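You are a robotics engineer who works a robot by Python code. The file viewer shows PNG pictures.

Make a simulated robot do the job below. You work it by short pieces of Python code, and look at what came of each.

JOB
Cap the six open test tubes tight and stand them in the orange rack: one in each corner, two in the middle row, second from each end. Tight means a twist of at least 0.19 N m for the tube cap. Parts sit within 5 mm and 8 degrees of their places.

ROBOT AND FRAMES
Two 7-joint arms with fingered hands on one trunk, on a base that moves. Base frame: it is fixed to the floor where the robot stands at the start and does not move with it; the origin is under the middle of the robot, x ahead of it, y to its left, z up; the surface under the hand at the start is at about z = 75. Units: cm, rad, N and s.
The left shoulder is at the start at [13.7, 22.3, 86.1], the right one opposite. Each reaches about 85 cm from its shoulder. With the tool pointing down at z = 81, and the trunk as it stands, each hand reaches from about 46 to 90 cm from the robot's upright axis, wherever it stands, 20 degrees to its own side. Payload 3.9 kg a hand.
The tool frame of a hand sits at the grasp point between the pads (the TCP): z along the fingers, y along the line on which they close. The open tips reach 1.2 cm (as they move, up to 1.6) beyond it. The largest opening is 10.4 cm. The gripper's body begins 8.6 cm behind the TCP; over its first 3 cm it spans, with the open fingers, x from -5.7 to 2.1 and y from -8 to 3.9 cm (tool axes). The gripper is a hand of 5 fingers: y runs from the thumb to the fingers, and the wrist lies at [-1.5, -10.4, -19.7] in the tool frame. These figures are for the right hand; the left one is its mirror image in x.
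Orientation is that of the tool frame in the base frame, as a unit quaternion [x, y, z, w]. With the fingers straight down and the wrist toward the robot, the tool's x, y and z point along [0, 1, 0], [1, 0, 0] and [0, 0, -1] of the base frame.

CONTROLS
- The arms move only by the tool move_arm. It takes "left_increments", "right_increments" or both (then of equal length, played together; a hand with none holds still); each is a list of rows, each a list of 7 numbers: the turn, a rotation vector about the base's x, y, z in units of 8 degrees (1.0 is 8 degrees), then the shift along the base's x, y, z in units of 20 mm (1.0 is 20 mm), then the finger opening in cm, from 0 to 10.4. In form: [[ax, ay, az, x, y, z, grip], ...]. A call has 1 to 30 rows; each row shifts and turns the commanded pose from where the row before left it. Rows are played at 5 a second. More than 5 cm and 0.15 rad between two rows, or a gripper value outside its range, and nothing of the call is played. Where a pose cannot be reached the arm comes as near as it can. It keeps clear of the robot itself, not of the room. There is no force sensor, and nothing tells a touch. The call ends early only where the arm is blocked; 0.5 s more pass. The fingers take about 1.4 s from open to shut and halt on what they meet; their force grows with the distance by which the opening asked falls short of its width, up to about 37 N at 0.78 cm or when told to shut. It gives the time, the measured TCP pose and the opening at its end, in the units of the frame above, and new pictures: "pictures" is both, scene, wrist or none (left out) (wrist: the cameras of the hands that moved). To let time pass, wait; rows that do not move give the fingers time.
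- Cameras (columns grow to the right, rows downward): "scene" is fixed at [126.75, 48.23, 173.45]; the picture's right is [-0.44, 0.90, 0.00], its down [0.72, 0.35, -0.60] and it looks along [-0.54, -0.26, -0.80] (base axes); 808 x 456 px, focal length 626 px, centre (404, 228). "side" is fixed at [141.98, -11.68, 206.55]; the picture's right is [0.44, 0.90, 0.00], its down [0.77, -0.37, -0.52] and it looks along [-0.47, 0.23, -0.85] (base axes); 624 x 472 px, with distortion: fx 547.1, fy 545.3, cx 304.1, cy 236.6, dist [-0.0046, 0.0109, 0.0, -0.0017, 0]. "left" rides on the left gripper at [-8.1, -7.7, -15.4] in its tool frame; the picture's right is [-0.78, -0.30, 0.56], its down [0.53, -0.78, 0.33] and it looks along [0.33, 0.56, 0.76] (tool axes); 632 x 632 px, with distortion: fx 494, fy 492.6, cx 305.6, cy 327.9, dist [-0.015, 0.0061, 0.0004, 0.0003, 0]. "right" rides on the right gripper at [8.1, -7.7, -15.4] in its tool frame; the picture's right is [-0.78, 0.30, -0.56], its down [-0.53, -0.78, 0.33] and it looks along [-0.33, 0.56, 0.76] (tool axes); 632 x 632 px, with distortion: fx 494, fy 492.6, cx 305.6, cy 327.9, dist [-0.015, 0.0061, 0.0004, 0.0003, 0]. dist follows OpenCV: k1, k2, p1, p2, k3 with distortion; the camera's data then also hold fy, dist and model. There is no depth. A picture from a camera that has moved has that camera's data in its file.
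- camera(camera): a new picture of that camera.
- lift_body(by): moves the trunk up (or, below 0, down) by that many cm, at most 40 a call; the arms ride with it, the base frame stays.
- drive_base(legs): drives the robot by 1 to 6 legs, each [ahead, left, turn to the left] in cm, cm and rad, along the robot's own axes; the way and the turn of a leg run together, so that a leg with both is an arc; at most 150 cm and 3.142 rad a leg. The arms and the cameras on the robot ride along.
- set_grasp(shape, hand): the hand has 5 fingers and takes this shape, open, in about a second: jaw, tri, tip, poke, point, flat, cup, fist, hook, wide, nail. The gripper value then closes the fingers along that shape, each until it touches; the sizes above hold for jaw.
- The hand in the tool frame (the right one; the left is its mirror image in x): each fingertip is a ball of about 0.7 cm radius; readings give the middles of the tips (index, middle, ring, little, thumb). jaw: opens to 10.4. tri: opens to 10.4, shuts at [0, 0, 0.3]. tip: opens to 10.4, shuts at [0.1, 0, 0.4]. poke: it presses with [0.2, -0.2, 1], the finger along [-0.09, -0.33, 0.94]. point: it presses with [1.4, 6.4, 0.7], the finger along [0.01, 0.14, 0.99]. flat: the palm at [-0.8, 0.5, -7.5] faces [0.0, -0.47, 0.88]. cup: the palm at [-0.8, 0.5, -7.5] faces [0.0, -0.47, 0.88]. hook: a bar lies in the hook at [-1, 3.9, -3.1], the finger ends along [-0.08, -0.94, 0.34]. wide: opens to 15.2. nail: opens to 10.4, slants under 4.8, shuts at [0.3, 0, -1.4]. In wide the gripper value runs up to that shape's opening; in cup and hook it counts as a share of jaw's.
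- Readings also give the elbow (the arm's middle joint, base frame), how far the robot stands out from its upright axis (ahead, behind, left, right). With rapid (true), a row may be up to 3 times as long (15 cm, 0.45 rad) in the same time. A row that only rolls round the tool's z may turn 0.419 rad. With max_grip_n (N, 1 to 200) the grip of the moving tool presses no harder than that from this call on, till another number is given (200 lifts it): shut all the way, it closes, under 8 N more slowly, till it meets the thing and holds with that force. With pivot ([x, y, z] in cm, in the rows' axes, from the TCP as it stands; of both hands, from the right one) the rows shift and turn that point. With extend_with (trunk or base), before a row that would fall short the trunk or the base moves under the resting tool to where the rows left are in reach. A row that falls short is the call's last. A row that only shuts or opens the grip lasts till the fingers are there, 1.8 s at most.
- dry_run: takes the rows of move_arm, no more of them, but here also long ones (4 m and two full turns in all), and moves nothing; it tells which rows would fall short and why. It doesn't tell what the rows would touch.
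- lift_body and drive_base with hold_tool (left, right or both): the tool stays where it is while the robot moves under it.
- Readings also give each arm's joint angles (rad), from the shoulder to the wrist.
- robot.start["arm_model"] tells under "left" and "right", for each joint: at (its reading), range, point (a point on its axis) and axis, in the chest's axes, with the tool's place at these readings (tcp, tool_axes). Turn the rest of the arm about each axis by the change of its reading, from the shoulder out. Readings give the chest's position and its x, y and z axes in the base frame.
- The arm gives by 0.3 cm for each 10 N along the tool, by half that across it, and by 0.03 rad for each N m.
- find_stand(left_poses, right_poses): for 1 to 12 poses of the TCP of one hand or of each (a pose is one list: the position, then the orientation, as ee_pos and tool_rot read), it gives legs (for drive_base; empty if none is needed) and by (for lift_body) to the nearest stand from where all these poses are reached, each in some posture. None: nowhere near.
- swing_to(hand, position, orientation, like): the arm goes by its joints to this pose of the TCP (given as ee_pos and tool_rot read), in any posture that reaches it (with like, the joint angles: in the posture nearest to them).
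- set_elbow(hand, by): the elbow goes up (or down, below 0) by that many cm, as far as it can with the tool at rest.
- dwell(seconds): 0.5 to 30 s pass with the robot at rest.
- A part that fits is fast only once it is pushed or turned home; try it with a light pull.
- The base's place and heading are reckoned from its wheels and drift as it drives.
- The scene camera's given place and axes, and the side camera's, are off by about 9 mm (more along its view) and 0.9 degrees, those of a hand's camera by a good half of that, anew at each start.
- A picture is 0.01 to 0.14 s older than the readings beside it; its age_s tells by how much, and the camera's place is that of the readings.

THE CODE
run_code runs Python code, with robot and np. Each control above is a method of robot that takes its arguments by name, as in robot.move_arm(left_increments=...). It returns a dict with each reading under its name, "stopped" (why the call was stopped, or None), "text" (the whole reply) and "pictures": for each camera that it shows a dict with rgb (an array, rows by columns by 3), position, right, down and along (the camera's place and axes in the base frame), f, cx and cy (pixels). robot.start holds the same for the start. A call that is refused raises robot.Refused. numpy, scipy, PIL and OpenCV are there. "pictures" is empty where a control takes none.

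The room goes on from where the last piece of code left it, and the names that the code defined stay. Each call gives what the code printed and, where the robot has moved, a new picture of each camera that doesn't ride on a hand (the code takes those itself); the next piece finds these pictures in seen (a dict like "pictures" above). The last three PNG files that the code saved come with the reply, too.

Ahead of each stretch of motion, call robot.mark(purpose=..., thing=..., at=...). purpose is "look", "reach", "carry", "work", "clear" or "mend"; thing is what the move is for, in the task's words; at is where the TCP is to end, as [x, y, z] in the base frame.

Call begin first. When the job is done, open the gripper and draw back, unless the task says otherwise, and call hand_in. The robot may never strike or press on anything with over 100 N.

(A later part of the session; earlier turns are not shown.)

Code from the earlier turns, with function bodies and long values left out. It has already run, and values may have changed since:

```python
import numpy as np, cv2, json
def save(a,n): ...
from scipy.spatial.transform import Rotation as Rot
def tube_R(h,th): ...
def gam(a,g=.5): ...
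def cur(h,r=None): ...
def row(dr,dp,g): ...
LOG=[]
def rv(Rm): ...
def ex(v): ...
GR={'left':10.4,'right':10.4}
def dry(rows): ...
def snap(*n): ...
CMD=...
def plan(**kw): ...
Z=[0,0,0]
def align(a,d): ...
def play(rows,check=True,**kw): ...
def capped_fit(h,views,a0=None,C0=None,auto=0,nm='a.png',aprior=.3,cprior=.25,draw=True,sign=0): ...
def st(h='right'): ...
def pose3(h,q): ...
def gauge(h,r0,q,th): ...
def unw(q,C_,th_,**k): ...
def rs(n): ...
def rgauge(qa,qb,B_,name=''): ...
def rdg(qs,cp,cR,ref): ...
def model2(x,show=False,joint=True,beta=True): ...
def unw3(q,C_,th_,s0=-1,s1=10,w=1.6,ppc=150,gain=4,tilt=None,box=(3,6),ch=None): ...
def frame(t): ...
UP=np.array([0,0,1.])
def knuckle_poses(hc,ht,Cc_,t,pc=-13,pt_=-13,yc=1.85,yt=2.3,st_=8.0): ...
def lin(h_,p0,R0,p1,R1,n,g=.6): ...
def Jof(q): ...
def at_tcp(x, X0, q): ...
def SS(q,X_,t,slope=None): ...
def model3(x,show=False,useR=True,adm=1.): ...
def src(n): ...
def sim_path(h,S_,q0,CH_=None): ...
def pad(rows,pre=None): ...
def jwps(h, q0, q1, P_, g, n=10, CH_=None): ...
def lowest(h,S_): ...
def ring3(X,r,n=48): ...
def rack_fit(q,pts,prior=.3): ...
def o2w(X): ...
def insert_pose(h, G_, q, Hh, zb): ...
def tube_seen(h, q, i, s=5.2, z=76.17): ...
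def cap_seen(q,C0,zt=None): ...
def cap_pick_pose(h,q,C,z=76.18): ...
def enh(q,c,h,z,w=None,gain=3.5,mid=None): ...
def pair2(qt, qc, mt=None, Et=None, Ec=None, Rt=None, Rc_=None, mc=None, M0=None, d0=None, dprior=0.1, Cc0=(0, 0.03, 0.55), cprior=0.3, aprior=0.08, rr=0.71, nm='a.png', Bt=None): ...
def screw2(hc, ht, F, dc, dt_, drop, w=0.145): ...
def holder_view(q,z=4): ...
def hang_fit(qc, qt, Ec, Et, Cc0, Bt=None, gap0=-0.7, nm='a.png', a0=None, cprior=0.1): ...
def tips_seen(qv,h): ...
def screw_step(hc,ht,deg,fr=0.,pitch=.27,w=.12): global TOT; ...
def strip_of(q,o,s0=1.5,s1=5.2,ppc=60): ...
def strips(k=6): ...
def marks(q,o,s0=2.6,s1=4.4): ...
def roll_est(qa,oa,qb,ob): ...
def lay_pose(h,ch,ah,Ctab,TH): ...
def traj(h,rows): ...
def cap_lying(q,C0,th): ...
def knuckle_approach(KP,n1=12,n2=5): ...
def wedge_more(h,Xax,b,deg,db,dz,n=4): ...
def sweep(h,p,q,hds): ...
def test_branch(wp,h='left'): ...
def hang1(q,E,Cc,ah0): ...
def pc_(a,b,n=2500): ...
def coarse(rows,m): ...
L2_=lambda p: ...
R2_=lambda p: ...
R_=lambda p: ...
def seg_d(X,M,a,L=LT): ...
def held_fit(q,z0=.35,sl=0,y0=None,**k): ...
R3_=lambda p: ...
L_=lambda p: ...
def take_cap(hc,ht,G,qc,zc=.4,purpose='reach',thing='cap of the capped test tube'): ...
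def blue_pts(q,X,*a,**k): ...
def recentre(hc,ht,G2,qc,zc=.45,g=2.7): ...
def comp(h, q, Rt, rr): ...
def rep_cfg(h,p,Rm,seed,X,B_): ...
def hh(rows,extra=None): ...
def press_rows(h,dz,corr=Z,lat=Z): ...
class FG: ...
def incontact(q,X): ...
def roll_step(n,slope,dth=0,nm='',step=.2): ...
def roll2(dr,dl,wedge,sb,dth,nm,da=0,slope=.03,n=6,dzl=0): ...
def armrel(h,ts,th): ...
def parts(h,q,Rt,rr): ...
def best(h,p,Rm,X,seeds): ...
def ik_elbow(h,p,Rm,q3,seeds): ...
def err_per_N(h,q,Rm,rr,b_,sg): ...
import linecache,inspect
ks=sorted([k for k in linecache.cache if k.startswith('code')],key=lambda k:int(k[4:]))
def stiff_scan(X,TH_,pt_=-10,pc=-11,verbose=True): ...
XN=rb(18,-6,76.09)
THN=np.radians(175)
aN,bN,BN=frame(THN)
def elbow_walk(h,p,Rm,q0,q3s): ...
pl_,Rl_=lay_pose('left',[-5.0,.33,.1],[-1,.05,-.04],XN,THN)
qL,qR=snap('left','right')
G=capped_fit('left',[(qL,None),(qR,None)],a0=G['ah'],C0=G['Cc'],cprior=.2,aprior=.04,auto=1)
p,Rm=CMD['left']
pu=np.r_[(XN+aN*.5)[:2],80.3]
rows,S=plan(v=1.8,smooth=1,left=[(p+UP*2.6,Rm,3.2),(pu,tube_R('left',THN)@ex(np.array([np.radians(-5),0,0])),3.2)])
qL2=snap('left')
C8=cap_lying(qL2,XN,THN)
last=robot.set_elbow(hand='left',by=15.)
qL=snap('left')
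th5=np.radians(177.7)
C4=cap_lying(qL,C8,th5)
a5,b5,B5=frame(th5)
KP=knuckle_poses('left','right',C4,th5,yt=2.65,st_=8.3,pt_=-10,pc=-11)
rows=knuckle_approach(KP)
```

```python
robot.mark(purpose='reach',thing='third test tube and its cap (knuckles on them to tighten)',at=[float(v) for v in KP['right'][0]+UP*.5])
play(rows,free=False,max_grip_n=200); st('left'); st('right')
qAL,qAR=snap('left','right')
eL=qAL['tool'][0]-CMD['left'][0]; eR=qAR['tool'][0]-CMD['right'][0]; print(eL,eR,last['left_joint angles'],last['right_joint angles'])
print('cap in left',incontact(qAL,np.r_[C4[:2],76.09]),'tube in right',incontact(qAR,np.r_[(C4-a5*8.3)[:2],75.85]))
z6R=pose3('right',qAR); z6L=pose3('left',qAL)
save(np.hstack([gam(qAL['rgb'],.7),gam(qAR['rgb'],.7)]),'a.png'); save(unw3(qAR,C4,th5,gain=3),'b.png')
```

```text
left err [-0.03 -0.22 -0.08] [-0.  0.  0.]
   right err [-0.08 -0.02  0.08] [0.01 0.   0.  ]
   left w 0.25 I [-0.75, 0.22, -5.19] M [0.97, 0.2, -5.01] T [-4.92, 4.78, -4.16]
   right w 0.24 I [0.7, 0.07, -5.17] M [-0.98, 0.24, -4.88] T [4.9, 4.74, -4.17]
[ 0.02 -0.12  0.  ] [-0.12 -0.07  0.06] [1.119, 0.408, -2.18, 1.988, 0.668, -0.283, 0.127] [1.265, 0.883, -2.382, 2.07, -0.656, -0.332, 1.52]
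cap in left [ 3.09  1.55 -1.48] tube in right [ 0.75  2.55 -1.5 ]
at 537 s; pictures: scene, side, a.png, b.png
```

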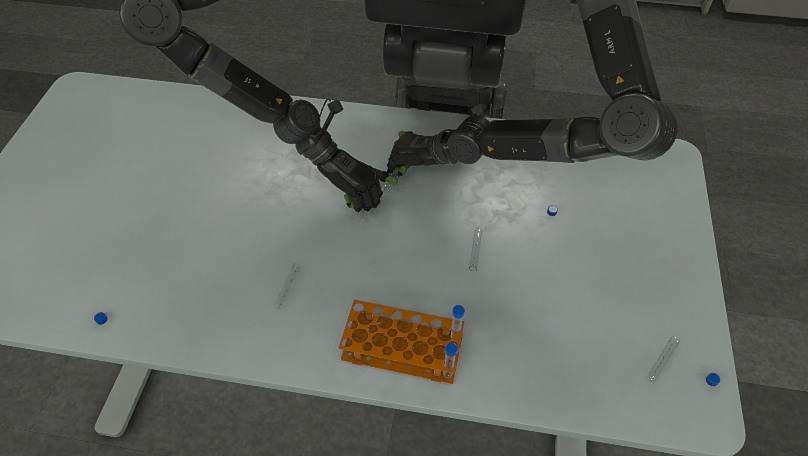

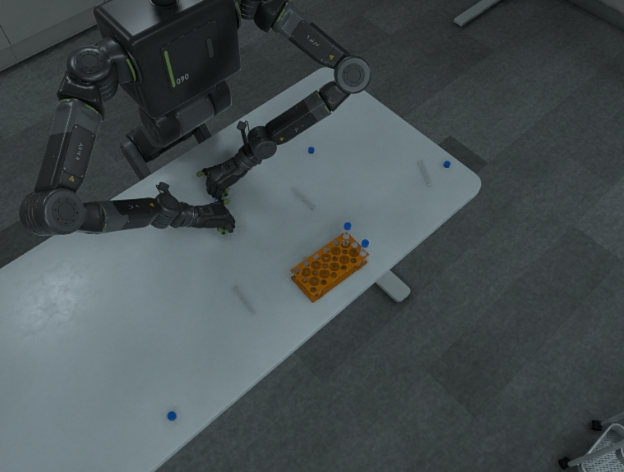

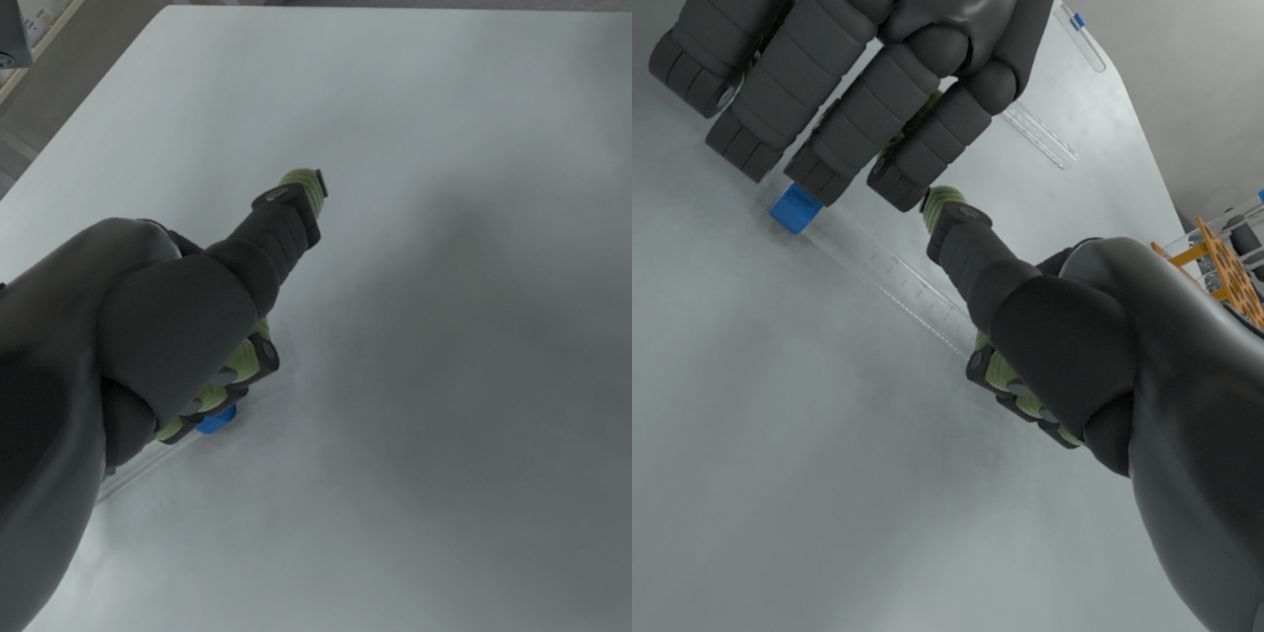

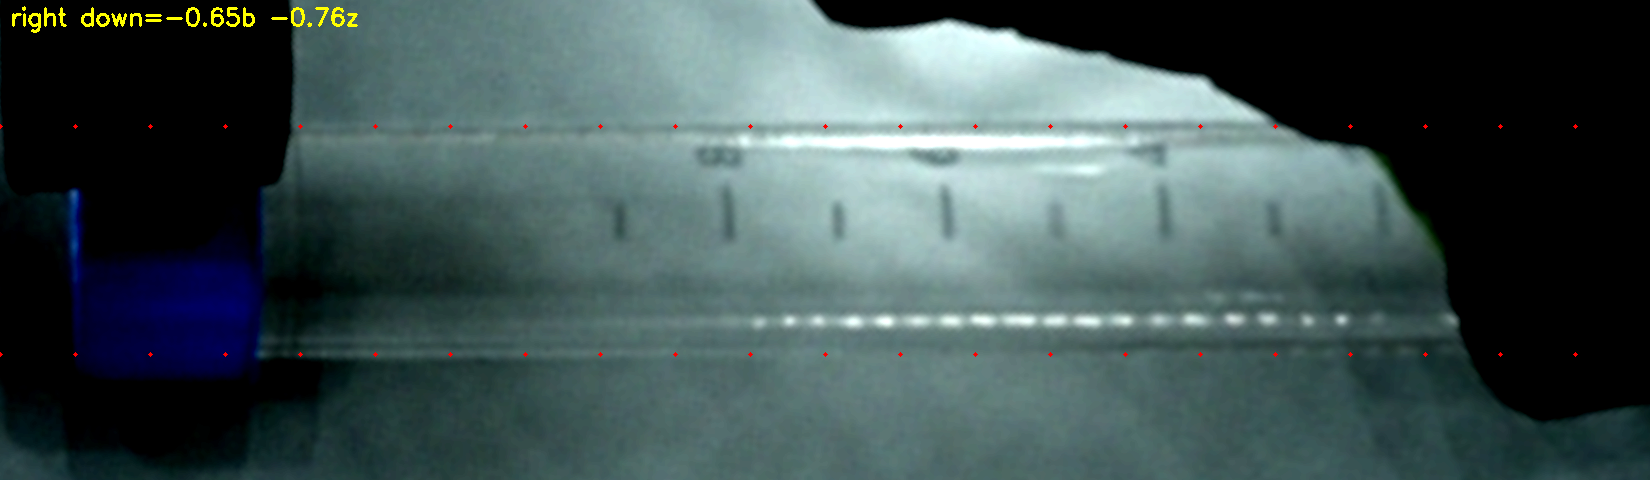

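```python
robot.mark(purpose='work',thing='tube cap (tighten by rolling the tube on the table)',at=[float(v) for v in KP['right'][0]+b5*1.5-UP*.3])
play({'left':press_rows('left',2.62,-eL*.6*[1,1,0],b5*.42+a5*.1)},free=False)
qBL,qBR,qBs,qBd=snap('left','right','scene','side'); gauge('left',z6L,qBL,th5); print(last['stopped'])
FL=FG('left',qBL,[qBs,qBd],np.r_[C4[:2],77.05],th5)
if not last['stopped']:
    play({'right':press_rows('right',2.55,-eR*.6*[1,1,0],-b5*.2+a5*.15)},free=False)
    qCL,qCR,qCs,qCd=snap('left','right','scene','side'); FL(qCL,[qCs,qCd],'pressed'); gauge('right',z6R,qCR,th5); print(last['stopped'])
    QT=[qBR,qCR]
    print('contact',incontact(qCR,np.r_[(C4-a5*8.3)[:2],75.85]),'pitch R',np.round(np.degrees(B5@rv(qCR['tool'][1]@tube_R('right',th5).T)),1),'L',np.round(np.degrees(B5@rv(qCL['tool'][1]@tube_R('left',th5).T)),1))
    save(np.vstack([unw3(q,C4,th5,gain=3) for q in(qAR,qBR,qCR)]),'b.png')
```

```text
left err [ 0.21 -0.61  2.38] [-0.05 -0.04 -0.01]
  left give mm (along, across, up) [-3.  -5.7 23.6] turn mrad [ 47.4 -47.1  -6.8]
None
   right err [0.13 0.45 2.59] [0.06 0.01 0.01]
STOPPED stopped in row 7 (right hand): the arm was blocked; the commanded pose is now the measured one
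pressed give mm [-1.9 -0.2  1.6] | N by pose [-0.8  3.   8.7] by cameras [-5.7  1.7  3.7] 10 both [-6.1  1.8  4.4] twist 0.034 Nm
  right give mm (along, across, up) [-1.1  1.5 -0.4] turn mrad [ 4.1 -2.2 -1.2]
stopped in row 7 (right hand): the arm was blocked; the commanded pose is now the measured one
contact [ 0.91  2.33 -1.96] pitch R [-13.4  -4.1   0.5] L [14.4 -3.4 -0.4]
at 541 s; pictures: scene, side, b.png
```

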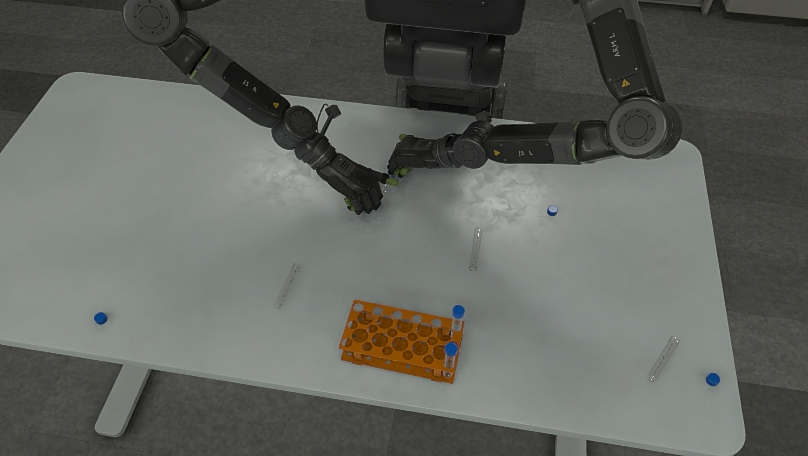

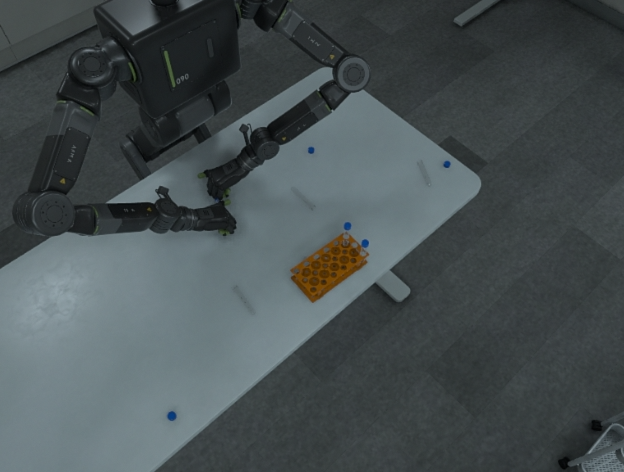

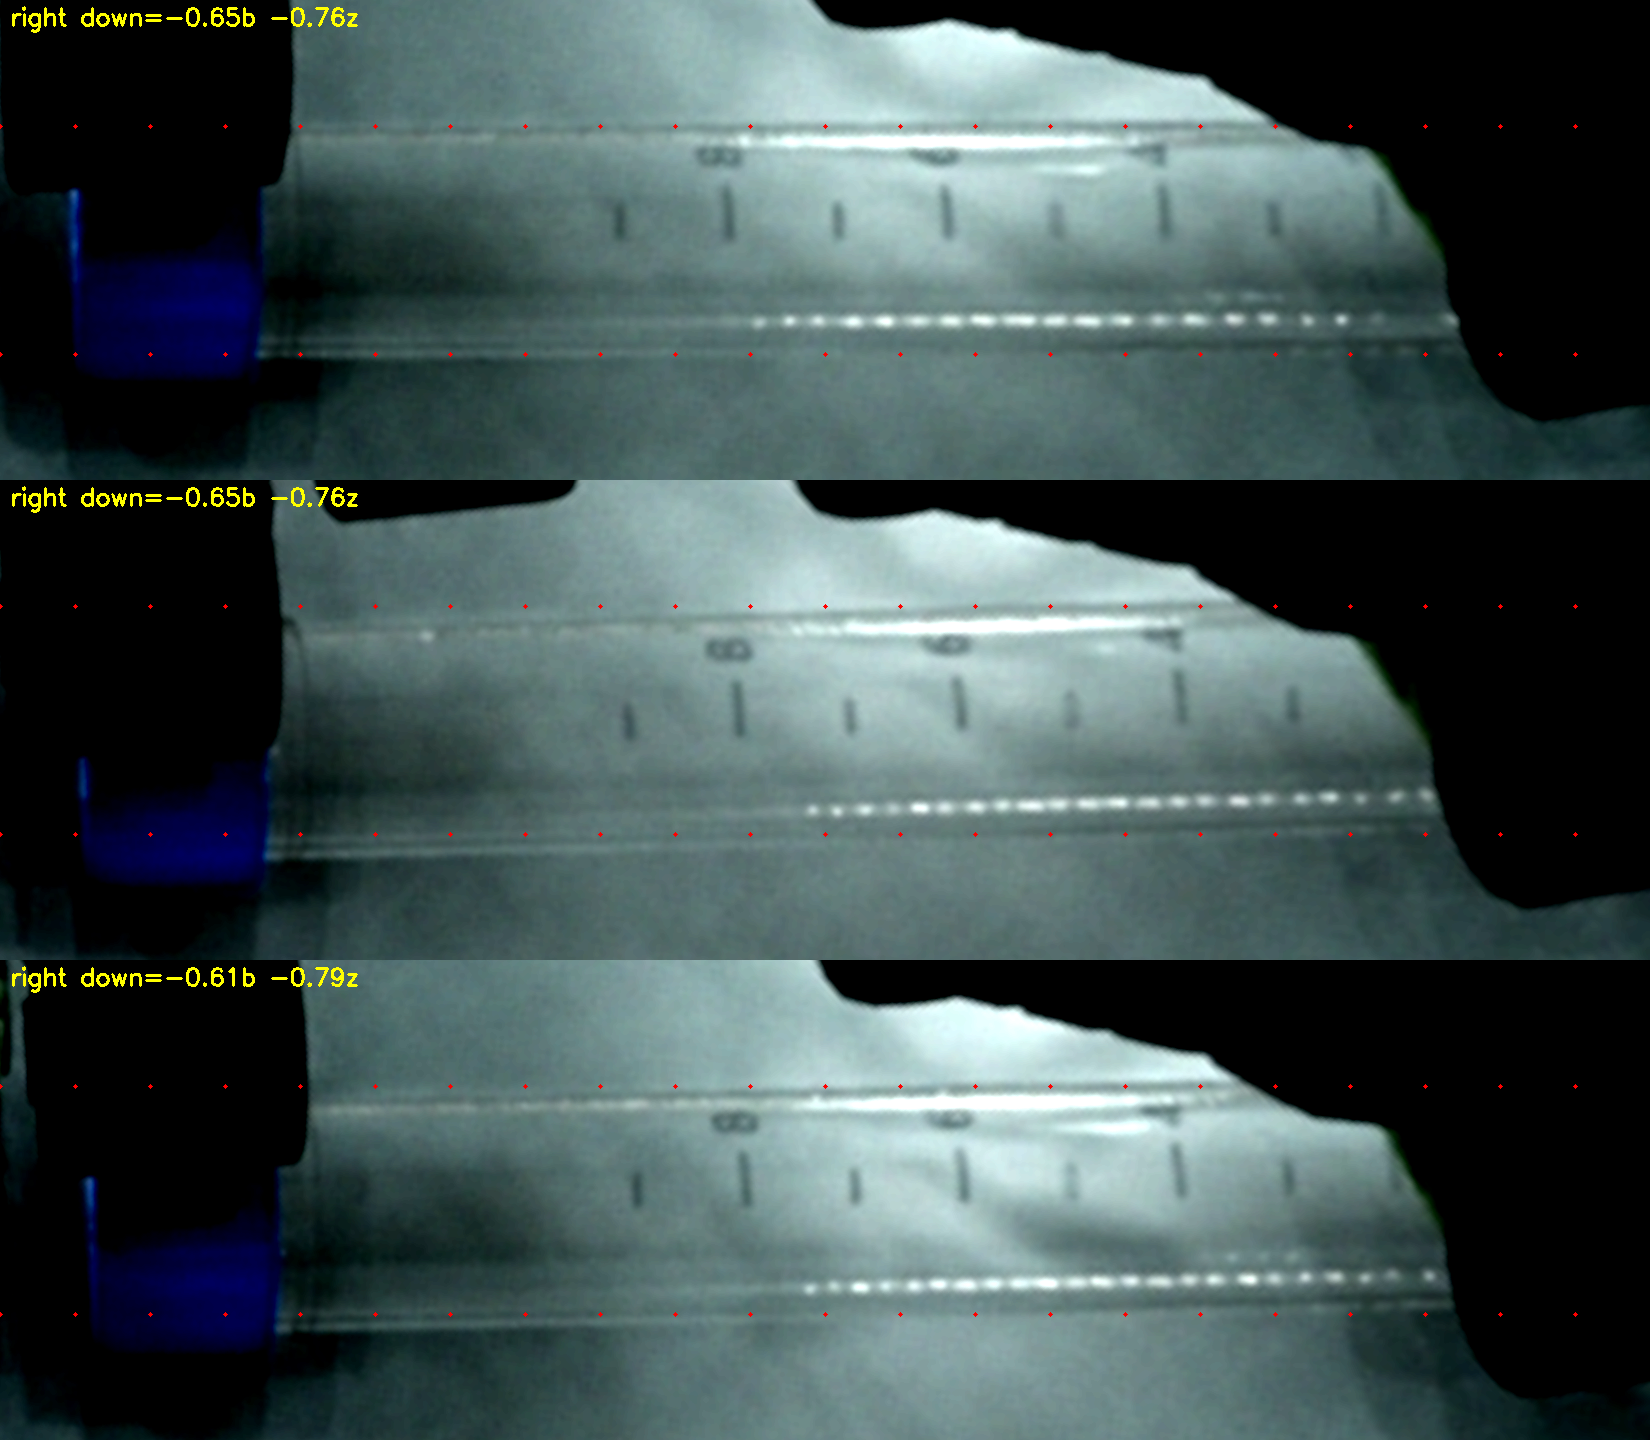

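```python
p,Rm=CMD['right']; pk,Rk=KP['right']; print(B5@(p-pk),np.degrees(B5@rv(Rm@Rk.T)))
v=rv(Rk@Rm.T); t0=pk+UP*.3-b5*.05
rows={'right':[row(v*.5,(t0-p)*[.3,.3,1],.6),row(v*.5,(t0-p)*[.7,.7,0],.6),row(Z,-UP*.3,.6)]+[row(Z,(-UP*2.22-b5*.25+a5*.15)*f,.6) for f in(.16,.22,.22,.2,.13,.07)]}
play(rows,free=False)
qCL,qCR,qCs,qCd=snap('left','right','scene','side'); FL(qCL,[qCs,qCd],'pressed'); gauge('right',z6R,qCR,th5); print(last['stopped'],'left err',cur('left')[0]-CMD['left'][0])
QT=[qCR]
def pinfo(qL,qR,sb,dth=0):
    print('   contact',incontact(qR,np.r_[(C4-a5*8.3+b5*sb)[:2],75.85]),'pitch R',np.round(np.degrees(B5@rv(qR['tool'][1]@tube_R('right',th5).T)),1),'L',np.round(np.degrees(B5@rv(qL['tool'][1]@tube_R('left',th5).T)),1),'|err| R %.2f L %.2f'%tuple(np.linalg.norm(q['tool'][0]-CMD[h][0]) for h,q in(('right',qR),('left',qL))))
pinfo(qCL,qCR,0)
save(np.vstack([unw3(q,C4,th5,gain=3) for q in(qBR,qCR)]),'b.png')
```

```text
[-0.03  0.3   0.04] [-3.41  0.88  0.35]
   right err [-0.11  0.71  2.27] [0.05 0.01 0.  ]
STOPPED stopped in row 9 (right hand): the arm was blocked; the commanded pose is now the measured one
pressed give mm [-2.1  0.1  1.1] | N by pose [-2.7  2.5  6. ] by cameras [-4.8  0.5  1.7] 10 both [-6.1  0.8  3.1] twist 0.015 Nm
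  right give mm (along, across, up) [-1.9  1.1 -0.4] turn mrad [ 4.6 -5.  -1.1]
stopped in row 9 (right hand): the arm was blocked; the commanded pose is now the measured one left err [ 0.45 -0.65  2.53]
   contact [ 0.57  2.17 -2.  ] pitch R [-12.5  -4.6   0.5] L [14.2 -3.2 -0.3] |err| R 0.07 L 2.66
at 544 s; pictures: scene, side, b.png
```

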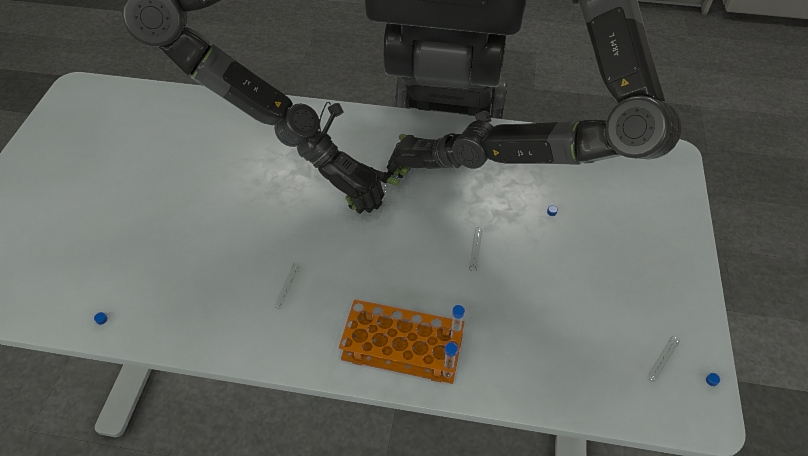

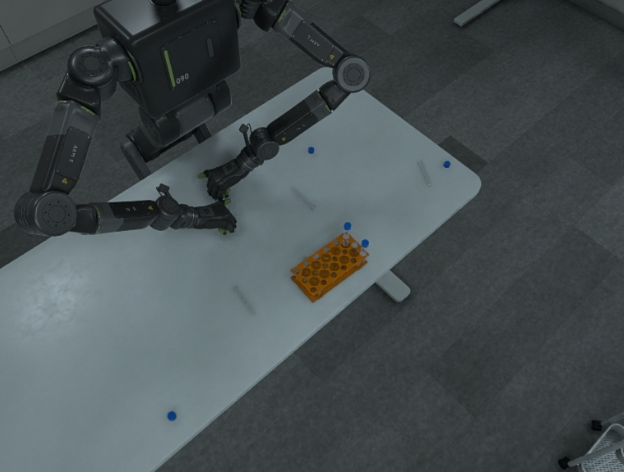

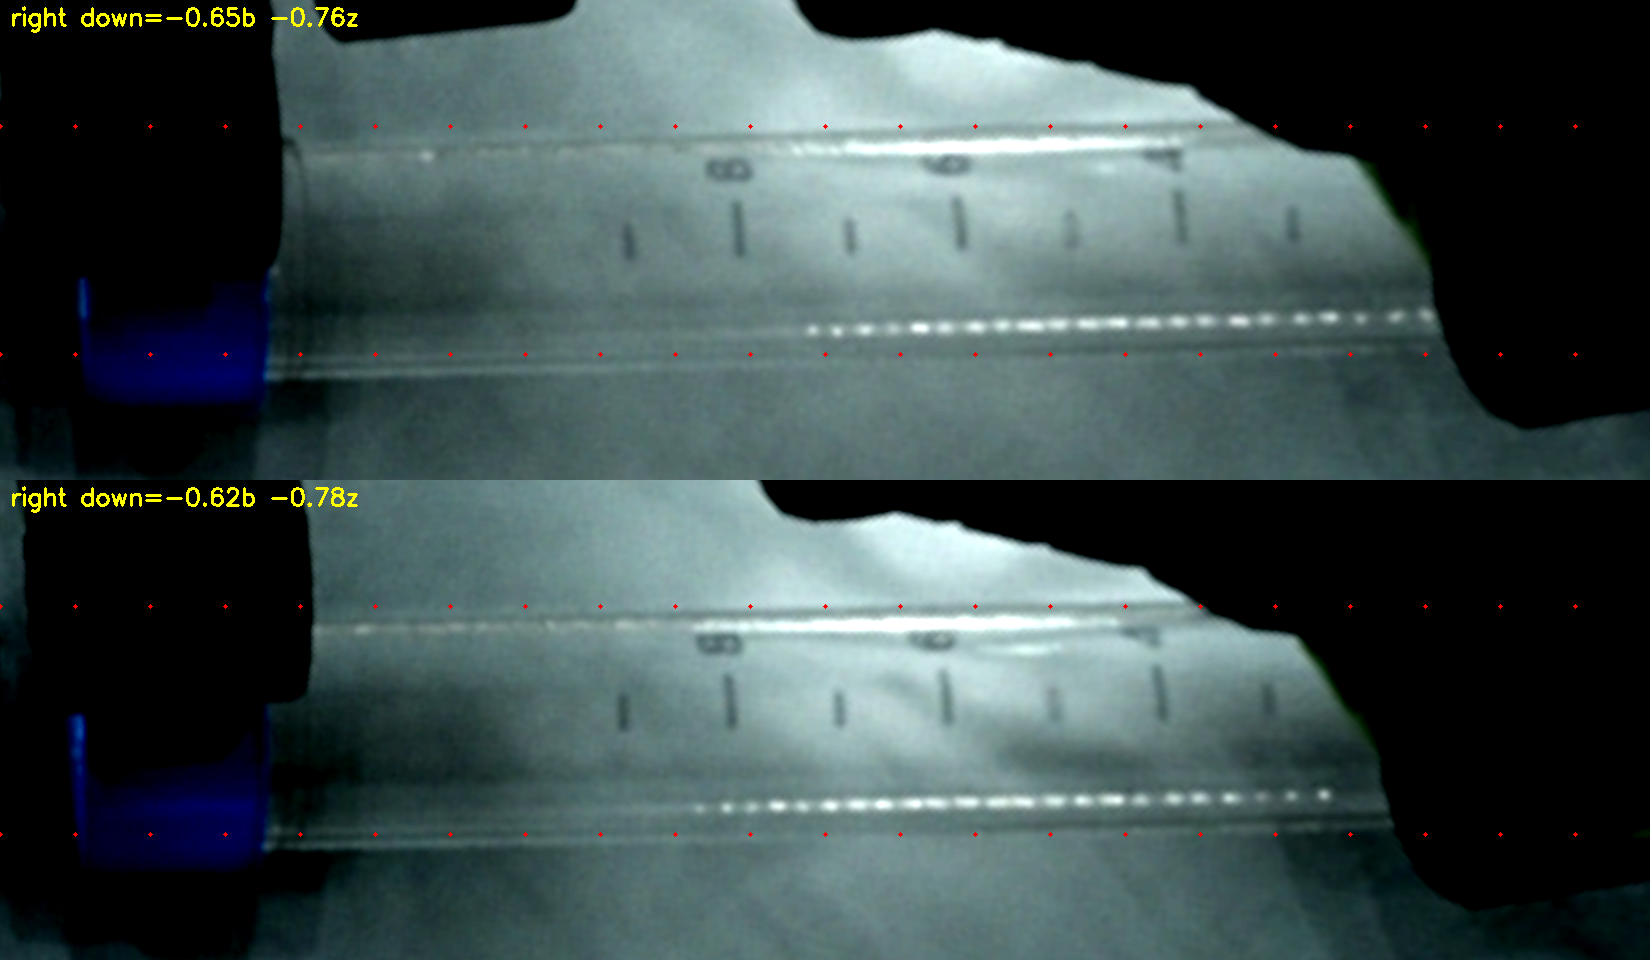

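```python
t0=None
for i,r in enumerate(LOG):
    if r['stopped'] or i>len(LOG)-5:
        for j in range(max(0,i-3) if r['stopped'] and i<len(LOG)-5 else i,i+1):
            s=LOG[j]; print(j,round(s['time'],1),'dt %.1f'%(s['time']-LOG[j-1]['time']),(s['stopped'] or '')[:32],'R',s['right_ee_pos'],'L',s['left_ee_pos'],'chest',s['chest position'],np.round(s['chest axes'][2][:2],4))
        print()
print(last['text'][:600])
print(robot.dry_run(right_increments=[row(Z,Z,.6)])['text'])
print(robot.dry_run(right_increments=[row(Z,[0,0,-60],.6)])['text'])
```

```text
126 246.4 dt 1.7  R [71.34, 19.5, 80.32] L [60.05, 23.24, 73.59] chest [26.96, 9.79, 121.03] [0.02 0.  ]
127 252.6 dt 6.2  R [70.97, 18.17, 73.85] L [60.13, 23.14, 73.5] chest [26.9, 9.81, 120.88] [0.02 0.  ]
128 254.2 dt 1.6  R [71.16, 18.65, 73.29] L [60.12, 23.28, 73.43] chest [26.44, 9.64, 121.02] [0.01 0.  ]
129 255.3 dt 1.1 stopped in row 3 (right hand): t R [71.71, 19.35, 73.4] L [60.46, 23.74, 73.4] chest [27.41, 9.83, 120.89] [0.02 0.01]

132 261.4 dt 1.6  R [71.52, 19.99, 73.33] L [59.72, 22.74, 73.48] chest [26.48, 9.52, 120.99] [0.01 0.  ]
133 262.8 dt 1.4  R [71.52, 20.79, 73.43] L [59.72, 22.78, 73.48] chest [26.48, 9.55, 120.99] [0.01 0.  ]
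134 265.1 dt 2.3  R [71.63, 18.73, 73.77] L [59.77, 22.24, 73.5] chest [26.87, 9.8, 121.13] [0.01 0.  ]
135 268.4 dt 3.3 stopped in row 13 (right hand):  R [72.21, 21.12, 73.6] L [60.41, 22.86, 73.52] chest [27.48, 9.9, 121.01] [0.02 0.01]

181 377.3 dt 1.9  R [70.68, 17.69, 73.28] L [59.02, 22.13, 73.44] chest [26.39, 9.5, 121.12] [0.01 0.  ]
182 379.5 dt 2.2  R [70.94, 19.04, 73.31] L [59.11, 22.54, 73.52] chest [26.38, 9.52, 121.1] [0.01 0.  ]
183 380.9 dt 1.4  R [70.95, 19.91, 73.38] L [59.24, 22.61, 73.56] chest [26.35, 9.54, 121.1] [0.01 0.  ]
184 382.2 dt 1.3 stopped in row 4 (right hand): t R [71.42, 20.58, 74.05] L [59.78, 22.79, 73.55] chest [27.26, 9.87, 120.96] [0.02 0.01]

250 537.1 dt 7.2  R [57.54, 5.82, 74.01] L [45.29, 9.62, 74.26] chest [27.16, 9.64, 121.05] [0.02 0.  ]

251 538.9 dt 1.8  R [57.49, 5.72, 73.81] L [45.44, 9.72, 73.6] chest [26.98, 9.66, 121.08] [0.02 0.  ]

252 540.9 dt 2.0 stopped in row 7 (right hand): t R [57.66, 6.14, 73.47] L [45.7, 9.67, 73.78] chest [27.33, 9.75, 121.0] [0.02 0.  ]

253 543.4 dt 2.5 stopped in row 9 (right hand): t R [57.35, 6.26, 73.48] L [45.68, 9.68, 73.75] chest [27.19, 9.75, 120.93] [0.02 0.  ]

time: 543.4
left_ee_pos: [45.68, 9.68, 73.75]
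left_tool_rot: [0.992, -0.022, 0.025, 0.124]
left_grip_width: 0.24
left_shape: hook
left_fingertips: [[-0.75, 0.22, -5.19], [0.97, 0.2, -5.01], [2.69, 0.02, -5.33], [4.4, -0.21, -6.2], [-4.92, 4.78, -4.16]]
left_joint angles: [1.054, 0.449, -2.15, 1.962, 0.593, -0.23, 0.082]
left_elbow: [46.54, 51.22, 104.49]
right_ee_pos: [57.35, 6.26, 73.48]
right_tool_rot: [0.016, 0.993, 0.109, 0.041]
right_grip_width: 0.24
right_shape: hook
right_fingertips: [[0.72, 0.06, -5.05], [-0.98, 0.24, -4.88], [-2.74, -0.17, -5.39], [-4.45, -0.32, -6.18], [4.9, 4.74, -4
every row is in reach
right fingertips at the last pose, as now bent (base frame): [[56.4, 5.3, 78.4], [58.1, 5.4, 78.3], [59.7, 4.8, 78.8], [61.3, 4.5, 79.7], [52.4, 10.2, 78.0]]
right hand would fall short: row 1 (row 1: the arm is stretched; short by 30.8 cm and 0.0 rad; no clear posture reaches the last pose from here; it does with the base -7.1 cm ahead and 7.1 to the left and the trunk moved by -30.0; with extend_with the robot looks for a place from which the rows are in reach)
right fingertips at the last pose, as now bent (base frame): [[56.4, 5.3, 18.4], [58.1, 5.4, 18.3], [59.7, 4.8, 18.8], [61.3, 4.5, 19.7], [52.4, 10.2, 18.0]]
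at 544 s; pictures: scene, side
```

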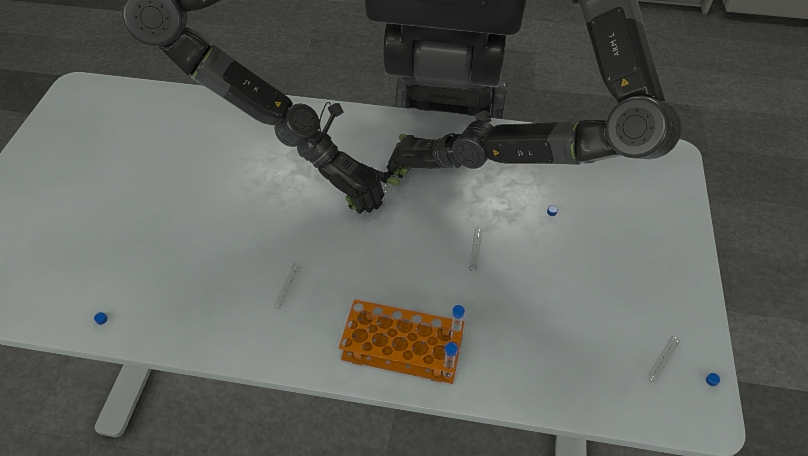

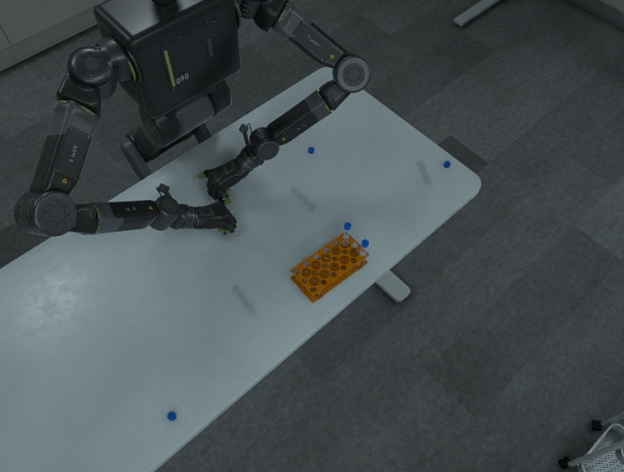

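```python
import re,json
def true_cmd(h,n=6):
    # the dry run lists the fingertips at the commanded pose; shift by odd amounts to beat the rounding
    T=np.array(last[h+'_fingertips']); P=[]
    for k in range(n):
        d=np.ones(3)*.1*k/n; t=robot.dry_run(**{h+'_increments':[row(Z,d,min(GR[h],10.4))]})['text']
        P.append(np.array(json.loads(re.search(h+r' fingertips at the last pose.*?: (\[\[.*?\]\])',t).group(1)))-d)
    P=np.mean(P,0); Rm=Rot.align_vectors(P-P.mean(0),T-T.mean(0))[0].as_matrix()
    return P.mean(0)-Rm@T.mean(0),Rm,P
for h in('left','right'):
    p,Rm,P=true_cmd(h); T=np.array(last[h+'_fingertips'])
    print(h,'true cmd',p,'with my R',(P-T@CMD[h][1].T).mean(0),'mine',CMD[h][0],'meas',cur(h)[0],'rot vs mine',np.degrees(rv(Rm@CMD[h][1].T)),'vs meas',np.degrees(rv(Rm@cur(h)[1].T)))
```

```text
left true cmd [45.82  9.67 73.48] with my R [45.6   9.95 73.49] mine [45.23 10.33 71.22] meas [45.68  9.68 73.75] rot vs mine [-3.02 -2.39  0.19] vs meas [0.28 0.65 0.11]
right true cmd [57.36  6.01 73.41] with my R [57.49  6.28 73.41] mine [57.35  6.26 73.48] meas [57.35  6.26 73.48] rot vs mine [-2.92  1.44 -0.61] vs meas [-2.92  1.44 -0.61]
at 544 s; pictures: scene, side
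```

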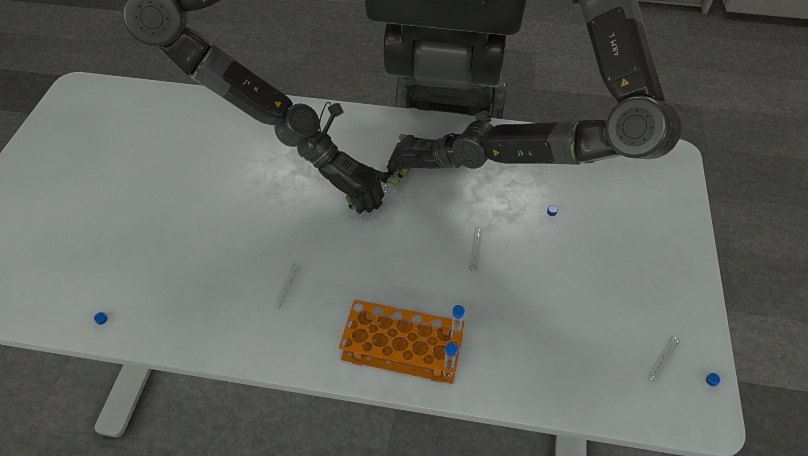

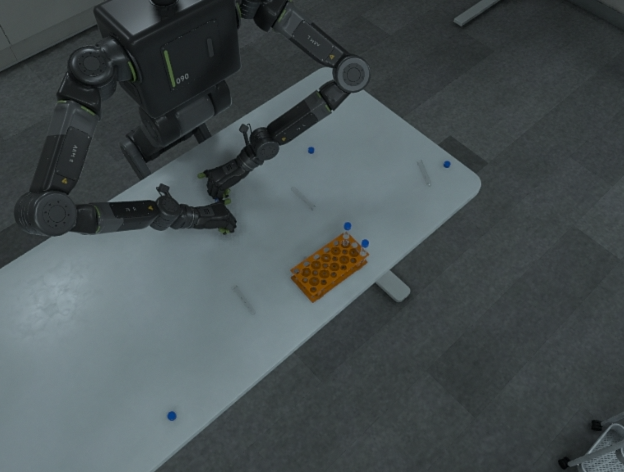

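```python
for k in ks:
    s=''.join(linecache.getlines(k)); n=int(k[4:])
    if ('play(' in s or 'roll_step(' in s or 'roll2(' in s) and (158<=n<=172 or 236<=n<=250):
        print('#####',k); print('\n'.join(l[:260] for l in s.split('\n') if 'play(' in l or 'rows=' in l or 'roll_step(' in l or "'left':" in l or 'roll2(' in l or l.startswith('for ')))
for i in list(range(126,138))+list(range(178,186))+list(range(232,243)):
    s=LOG[i]; print(i,round(s['time'],1),'dt %.1f'%(s['time']-LOG[i-1]['time']),(s['stopped'] or '')[:18],'R',s['right_ee_pos'],'L',s['left_ee_pos'],'chest',s['chest position'])
```

```text
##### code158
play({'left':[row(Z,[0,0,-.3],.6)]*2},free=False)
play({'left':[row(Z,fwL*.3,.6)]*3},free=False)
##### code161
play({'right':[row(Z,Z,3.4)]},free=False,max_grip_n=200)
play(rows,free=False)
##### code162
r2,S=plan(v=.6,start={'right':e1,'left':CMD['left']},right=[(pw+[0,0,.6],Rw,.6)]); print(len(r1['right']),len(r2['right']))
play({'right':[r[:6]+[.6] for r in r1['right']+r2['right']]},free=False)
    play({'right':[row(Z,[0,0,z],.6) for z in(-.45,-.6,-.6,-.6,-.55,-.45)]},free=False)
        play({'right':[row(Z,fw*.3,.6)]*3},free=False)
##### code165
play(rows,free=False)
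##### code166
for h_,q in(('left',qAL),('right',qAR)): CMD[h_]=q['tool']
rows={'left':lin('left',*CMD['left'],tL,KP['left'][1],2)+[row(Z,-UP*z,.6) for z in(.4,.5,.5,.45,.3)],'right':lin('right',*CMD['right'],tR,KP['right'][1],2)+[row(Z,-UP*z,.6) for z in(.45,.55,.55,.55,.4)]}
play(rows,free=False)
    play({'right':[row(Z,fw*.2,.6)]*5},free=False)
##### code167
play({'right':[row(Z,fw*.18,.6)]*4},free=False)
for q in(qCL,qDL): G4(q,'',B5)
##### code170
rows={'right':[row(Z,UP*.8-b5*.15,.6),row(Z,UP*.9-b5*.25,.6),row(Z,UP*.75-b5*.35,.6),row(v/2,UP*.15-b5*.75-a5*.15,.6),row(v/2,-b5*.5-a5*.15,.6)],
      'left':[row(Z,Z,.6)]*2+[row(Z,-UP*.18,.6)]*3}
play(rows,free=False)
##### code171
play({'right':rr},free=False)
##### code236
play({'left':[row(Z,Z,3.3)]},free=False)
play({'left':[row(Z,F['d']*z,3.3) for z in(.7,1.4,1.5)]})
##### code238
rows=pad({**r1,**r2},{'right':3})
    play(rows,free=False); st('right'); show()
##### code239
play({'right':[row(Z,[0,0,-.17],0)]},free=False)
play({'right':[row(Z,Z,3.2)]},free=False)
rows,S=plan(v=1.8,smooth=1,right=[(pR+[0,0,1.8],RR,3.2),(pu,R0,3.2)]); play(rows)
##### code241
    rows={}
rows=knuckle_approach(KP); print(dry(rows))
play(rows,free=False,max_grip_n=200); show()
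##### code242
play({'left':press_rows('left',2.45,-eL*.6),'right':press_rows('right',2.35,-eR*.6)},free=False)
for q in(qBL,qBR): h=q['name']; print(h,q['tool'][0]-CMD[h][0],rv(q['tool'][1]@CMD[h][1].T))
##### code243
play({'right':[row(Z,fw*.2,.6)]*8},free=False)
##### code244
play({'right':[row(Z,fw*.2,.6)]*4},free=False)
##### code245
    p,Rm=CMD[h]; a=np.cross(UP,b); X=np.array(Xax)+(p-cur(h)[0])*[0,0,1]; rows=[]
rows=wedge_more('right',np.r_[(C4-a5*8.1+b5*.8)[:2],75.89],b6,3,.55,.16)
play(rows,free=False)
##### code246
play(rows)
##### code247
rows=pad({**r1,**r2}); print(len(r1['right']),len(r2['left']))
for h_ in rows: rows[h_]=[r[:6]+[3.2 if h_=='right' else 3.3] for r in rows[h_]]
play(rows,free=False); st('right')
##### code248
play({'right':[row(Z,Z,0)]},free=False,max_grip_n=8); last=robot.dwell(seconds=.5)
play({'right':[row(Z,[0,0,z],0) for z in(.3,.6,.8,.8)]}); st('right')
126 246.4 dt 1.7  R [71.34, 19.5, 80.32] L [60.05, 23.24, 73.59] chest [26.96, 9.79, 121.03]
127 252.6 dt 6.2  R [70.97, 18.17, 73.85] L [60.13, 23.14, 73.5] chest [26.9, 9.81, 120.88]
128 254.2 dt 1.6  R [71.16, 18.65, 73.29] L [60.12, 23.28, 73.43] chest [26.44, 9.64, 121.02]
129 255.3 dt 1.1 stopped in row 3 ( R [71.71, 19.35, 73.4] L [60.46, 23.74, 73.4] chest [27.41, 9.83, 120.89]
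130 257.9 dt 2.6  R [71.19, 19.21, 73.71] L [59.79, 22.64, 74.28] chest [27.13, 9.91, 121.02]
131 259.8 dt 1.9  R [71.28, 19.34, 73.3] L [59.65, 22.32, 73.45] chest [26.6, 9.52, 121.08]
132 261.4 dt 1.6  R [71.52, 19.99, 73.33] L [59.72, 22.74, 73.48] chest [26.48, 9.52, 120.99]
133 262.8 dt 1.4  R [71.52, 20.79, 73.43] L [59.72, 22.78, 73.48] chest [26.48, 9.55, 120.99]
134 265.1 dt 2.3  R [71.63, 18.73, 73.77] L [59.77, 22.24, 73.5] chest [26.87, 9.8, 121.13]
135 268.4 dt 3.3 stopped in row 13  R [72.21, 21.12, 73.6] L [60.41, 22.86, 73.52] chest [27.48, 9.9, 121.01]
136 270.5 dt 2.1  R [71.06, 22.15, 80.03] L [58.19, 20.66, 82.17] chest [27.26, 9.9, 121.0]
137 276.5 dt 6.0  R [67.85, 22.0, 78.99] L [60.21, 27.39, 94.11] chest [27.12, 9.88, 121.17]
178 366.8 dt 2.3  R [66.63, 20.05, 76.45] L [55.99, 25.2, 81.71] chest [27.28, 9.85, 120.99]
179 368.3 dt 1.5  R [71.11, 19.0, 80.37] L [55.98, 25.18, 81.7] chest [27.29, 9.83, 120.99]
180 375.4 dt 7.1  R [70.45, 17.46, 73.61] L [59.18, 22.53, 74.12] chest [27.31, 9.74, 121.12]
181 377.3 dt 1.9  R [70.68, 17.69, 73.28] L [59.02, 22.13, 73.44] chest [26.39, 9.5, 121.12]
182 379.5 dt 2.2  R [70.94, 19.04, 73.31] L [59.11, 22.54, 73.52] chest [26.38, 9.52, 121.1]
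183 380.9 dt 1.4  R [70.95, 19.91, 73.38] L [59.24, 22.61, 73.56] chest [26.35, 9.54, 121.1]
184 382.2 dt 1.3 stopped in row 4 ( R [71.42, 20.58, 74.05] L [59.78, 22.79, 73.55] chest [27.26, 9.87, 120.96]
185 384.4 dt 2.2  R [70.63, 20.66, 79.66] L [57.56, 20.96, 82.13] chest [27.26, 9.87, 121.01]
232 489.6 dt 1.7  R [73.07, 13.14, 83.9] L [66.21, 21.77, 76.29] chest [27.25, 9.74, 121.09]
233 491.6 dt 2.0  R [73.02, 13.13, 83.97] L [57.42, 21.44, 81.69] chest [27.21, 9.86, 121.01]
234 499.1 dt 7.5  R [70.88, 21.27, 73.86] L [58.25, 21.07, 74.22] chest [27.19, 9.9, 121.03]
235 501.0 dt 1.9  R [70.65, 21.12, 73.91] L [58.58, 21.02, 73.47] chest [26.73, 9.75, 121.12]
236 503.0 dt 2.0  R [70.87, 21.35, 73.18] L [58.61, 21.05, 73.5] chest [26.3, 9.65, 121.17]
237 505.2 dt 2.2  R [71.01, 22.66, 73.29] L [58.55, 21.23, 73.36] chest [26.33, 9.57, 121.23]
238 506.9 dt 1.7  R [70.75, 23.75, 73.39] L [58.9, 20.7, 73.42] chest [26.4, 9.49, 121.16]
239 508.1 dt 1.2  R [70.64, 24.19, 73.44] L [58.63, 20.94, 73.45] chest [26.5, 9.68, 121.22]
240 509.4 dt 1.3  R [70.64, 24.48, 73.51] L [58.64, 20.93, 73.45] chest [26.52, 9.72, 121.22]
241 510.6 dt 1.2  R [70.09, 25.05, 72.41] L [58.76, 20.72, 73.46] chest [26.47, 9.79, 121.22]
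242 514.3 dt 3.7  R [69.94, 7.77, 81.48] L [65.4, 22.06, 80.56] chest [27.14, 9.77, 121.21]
at 544 s; pictures: none, as the robot has not moved
```

```python
for h,q in(('left',qCL),('right',qCR)):
    p,Rm,P=true_cmd(h); T=np.array(last[h+'_fingertips']); Rm=q['tool'][1]; CMD[h]=((P-T@Rm.T).mean(0),Rm); print(h,CMD[h][0],q['tool'][0])
th5n=th5+np.radians(2.0); C4n=C4-b5*.2+a5*.03
save(np.vstack([unw3(qCR,C4n,th5n,gain=3),unw3(qCL,C4n,th5n,gain=3)]),'b.png')
```

```text
left [45.89  9.65 73.48] [45.75  9.67 73.74]
right [57.5   6.27 73.41] [57.37  6.32 73.48]
at 544 s; pictures: scene, side, b.png
```

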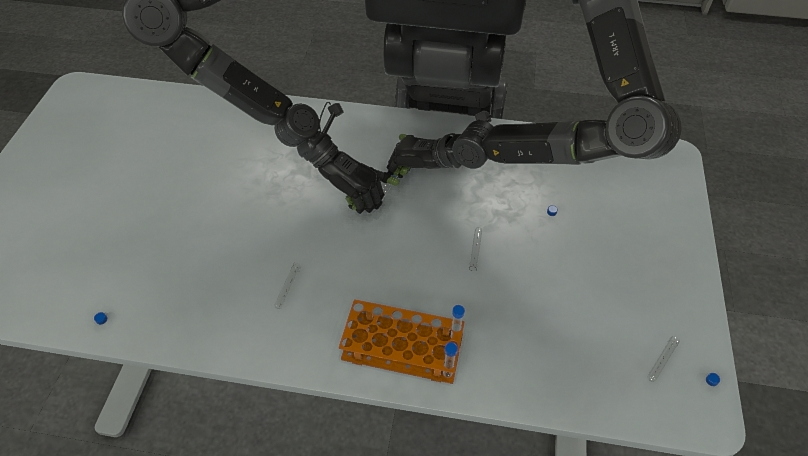

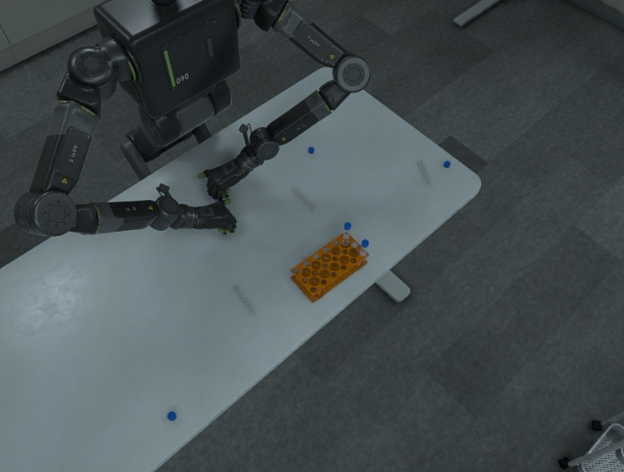

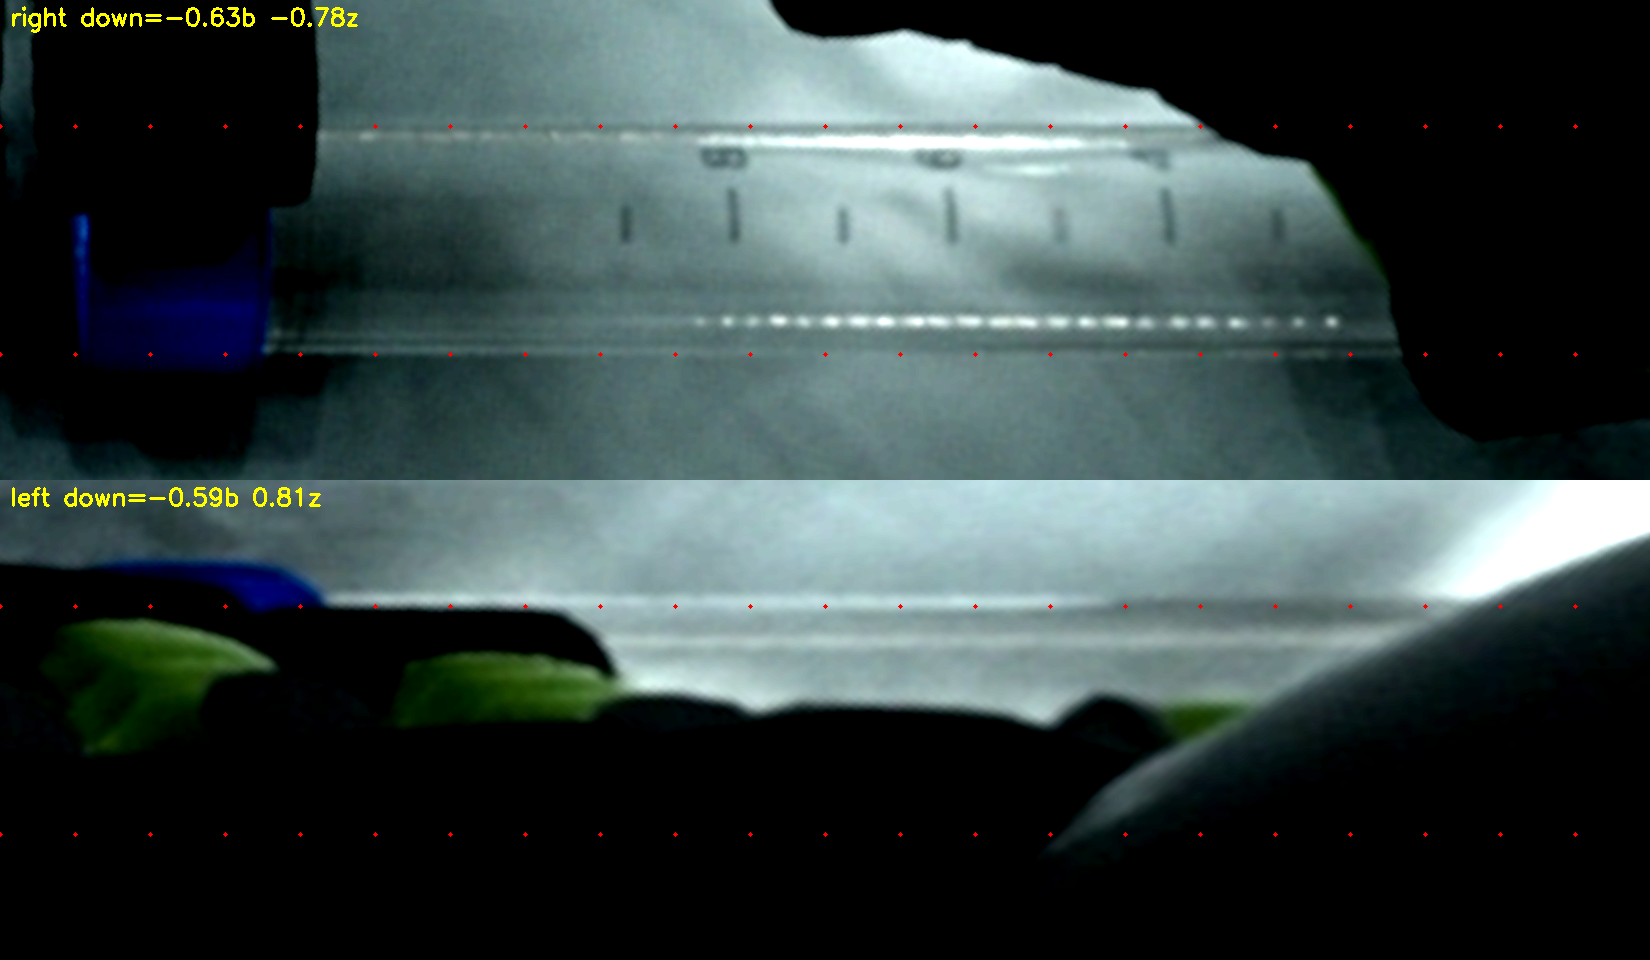

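```python
th5=th5n; C4=C4n; a5,b5,B5=frame(th5)
KP=knuckle_poses('left','right',C4,th5,yt=2.75,st_=8.3,pt_=-10.3,pc=-11); KP['left']=(KP['left'][0]+a5*.32,KP['left'][1])
print({h:B5@(KP[h][0]-CMD[h][0]) for h in KP})
rows={}
for h in KP:
    p,Rm=CMD[h]; pk,Rk=KP[h]; v=rv(Rk@Rm.T); t0=pk+UP*.35
    rows[h]=[row(v*.3,(t0-p)*[.15,.15,1],.6),row(v*.4,(t0-p)*[.5,.5,0],.6),row(v*.3,(t0-p)*[.35,.35,0],.6)]
rows['left']+=[row(Z,-UP*.3+b5*.08,.6)]+[row(Z,(-UP*2.62+b5*.42+a5*.1)*f,.6) for f in(.14,.2,.22,.2,.15,.09)]
rows['right']+=[row(Z,Z,.6)]*7
robot.mark(purpose='mend',thing='tube cap (pin it again after the arm relaxed)',at=[float(v) for v in KP['left'][0]])
play(rows,free=False)
qBL,qBR,qBs,qBd=snap('left','right','scene','side'); print(last['stopped'])
FL=FG('left',qBL,[qBs,qBd],np.r_[C4[:2],77.05],th5); z6R=pose3('right',qBR); eR=qBR['tool'][0]-CMD['right'][0]; print(eR)
pinfo(qBL,qBR,0)
save(np.vstack([unw3(q,C4,th5,gain=3) for q in(qCR,qBR)]),'b.png')
```

```text
{'left': array([ 0.65, -0.12,  0.36]), 'right': array([-0.17, -0.39, -0.01])}
   left err [ 0.23 -0.64  2.29] [-0.04 -0.05 -0.01]
   right err [-0.01  0.01  0.01] [-0.01 -0.    0.  ]
None
[-0.09  0.01 -0.  ]
   contact [ 0.73  2.58 -1.76] pitch R [-9.9 -5.3  0.6] L [13.6 -2.5 -0.8] |err| R 0.09 L 2.39
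at 547 s; pictures: scene, side, b.png
```

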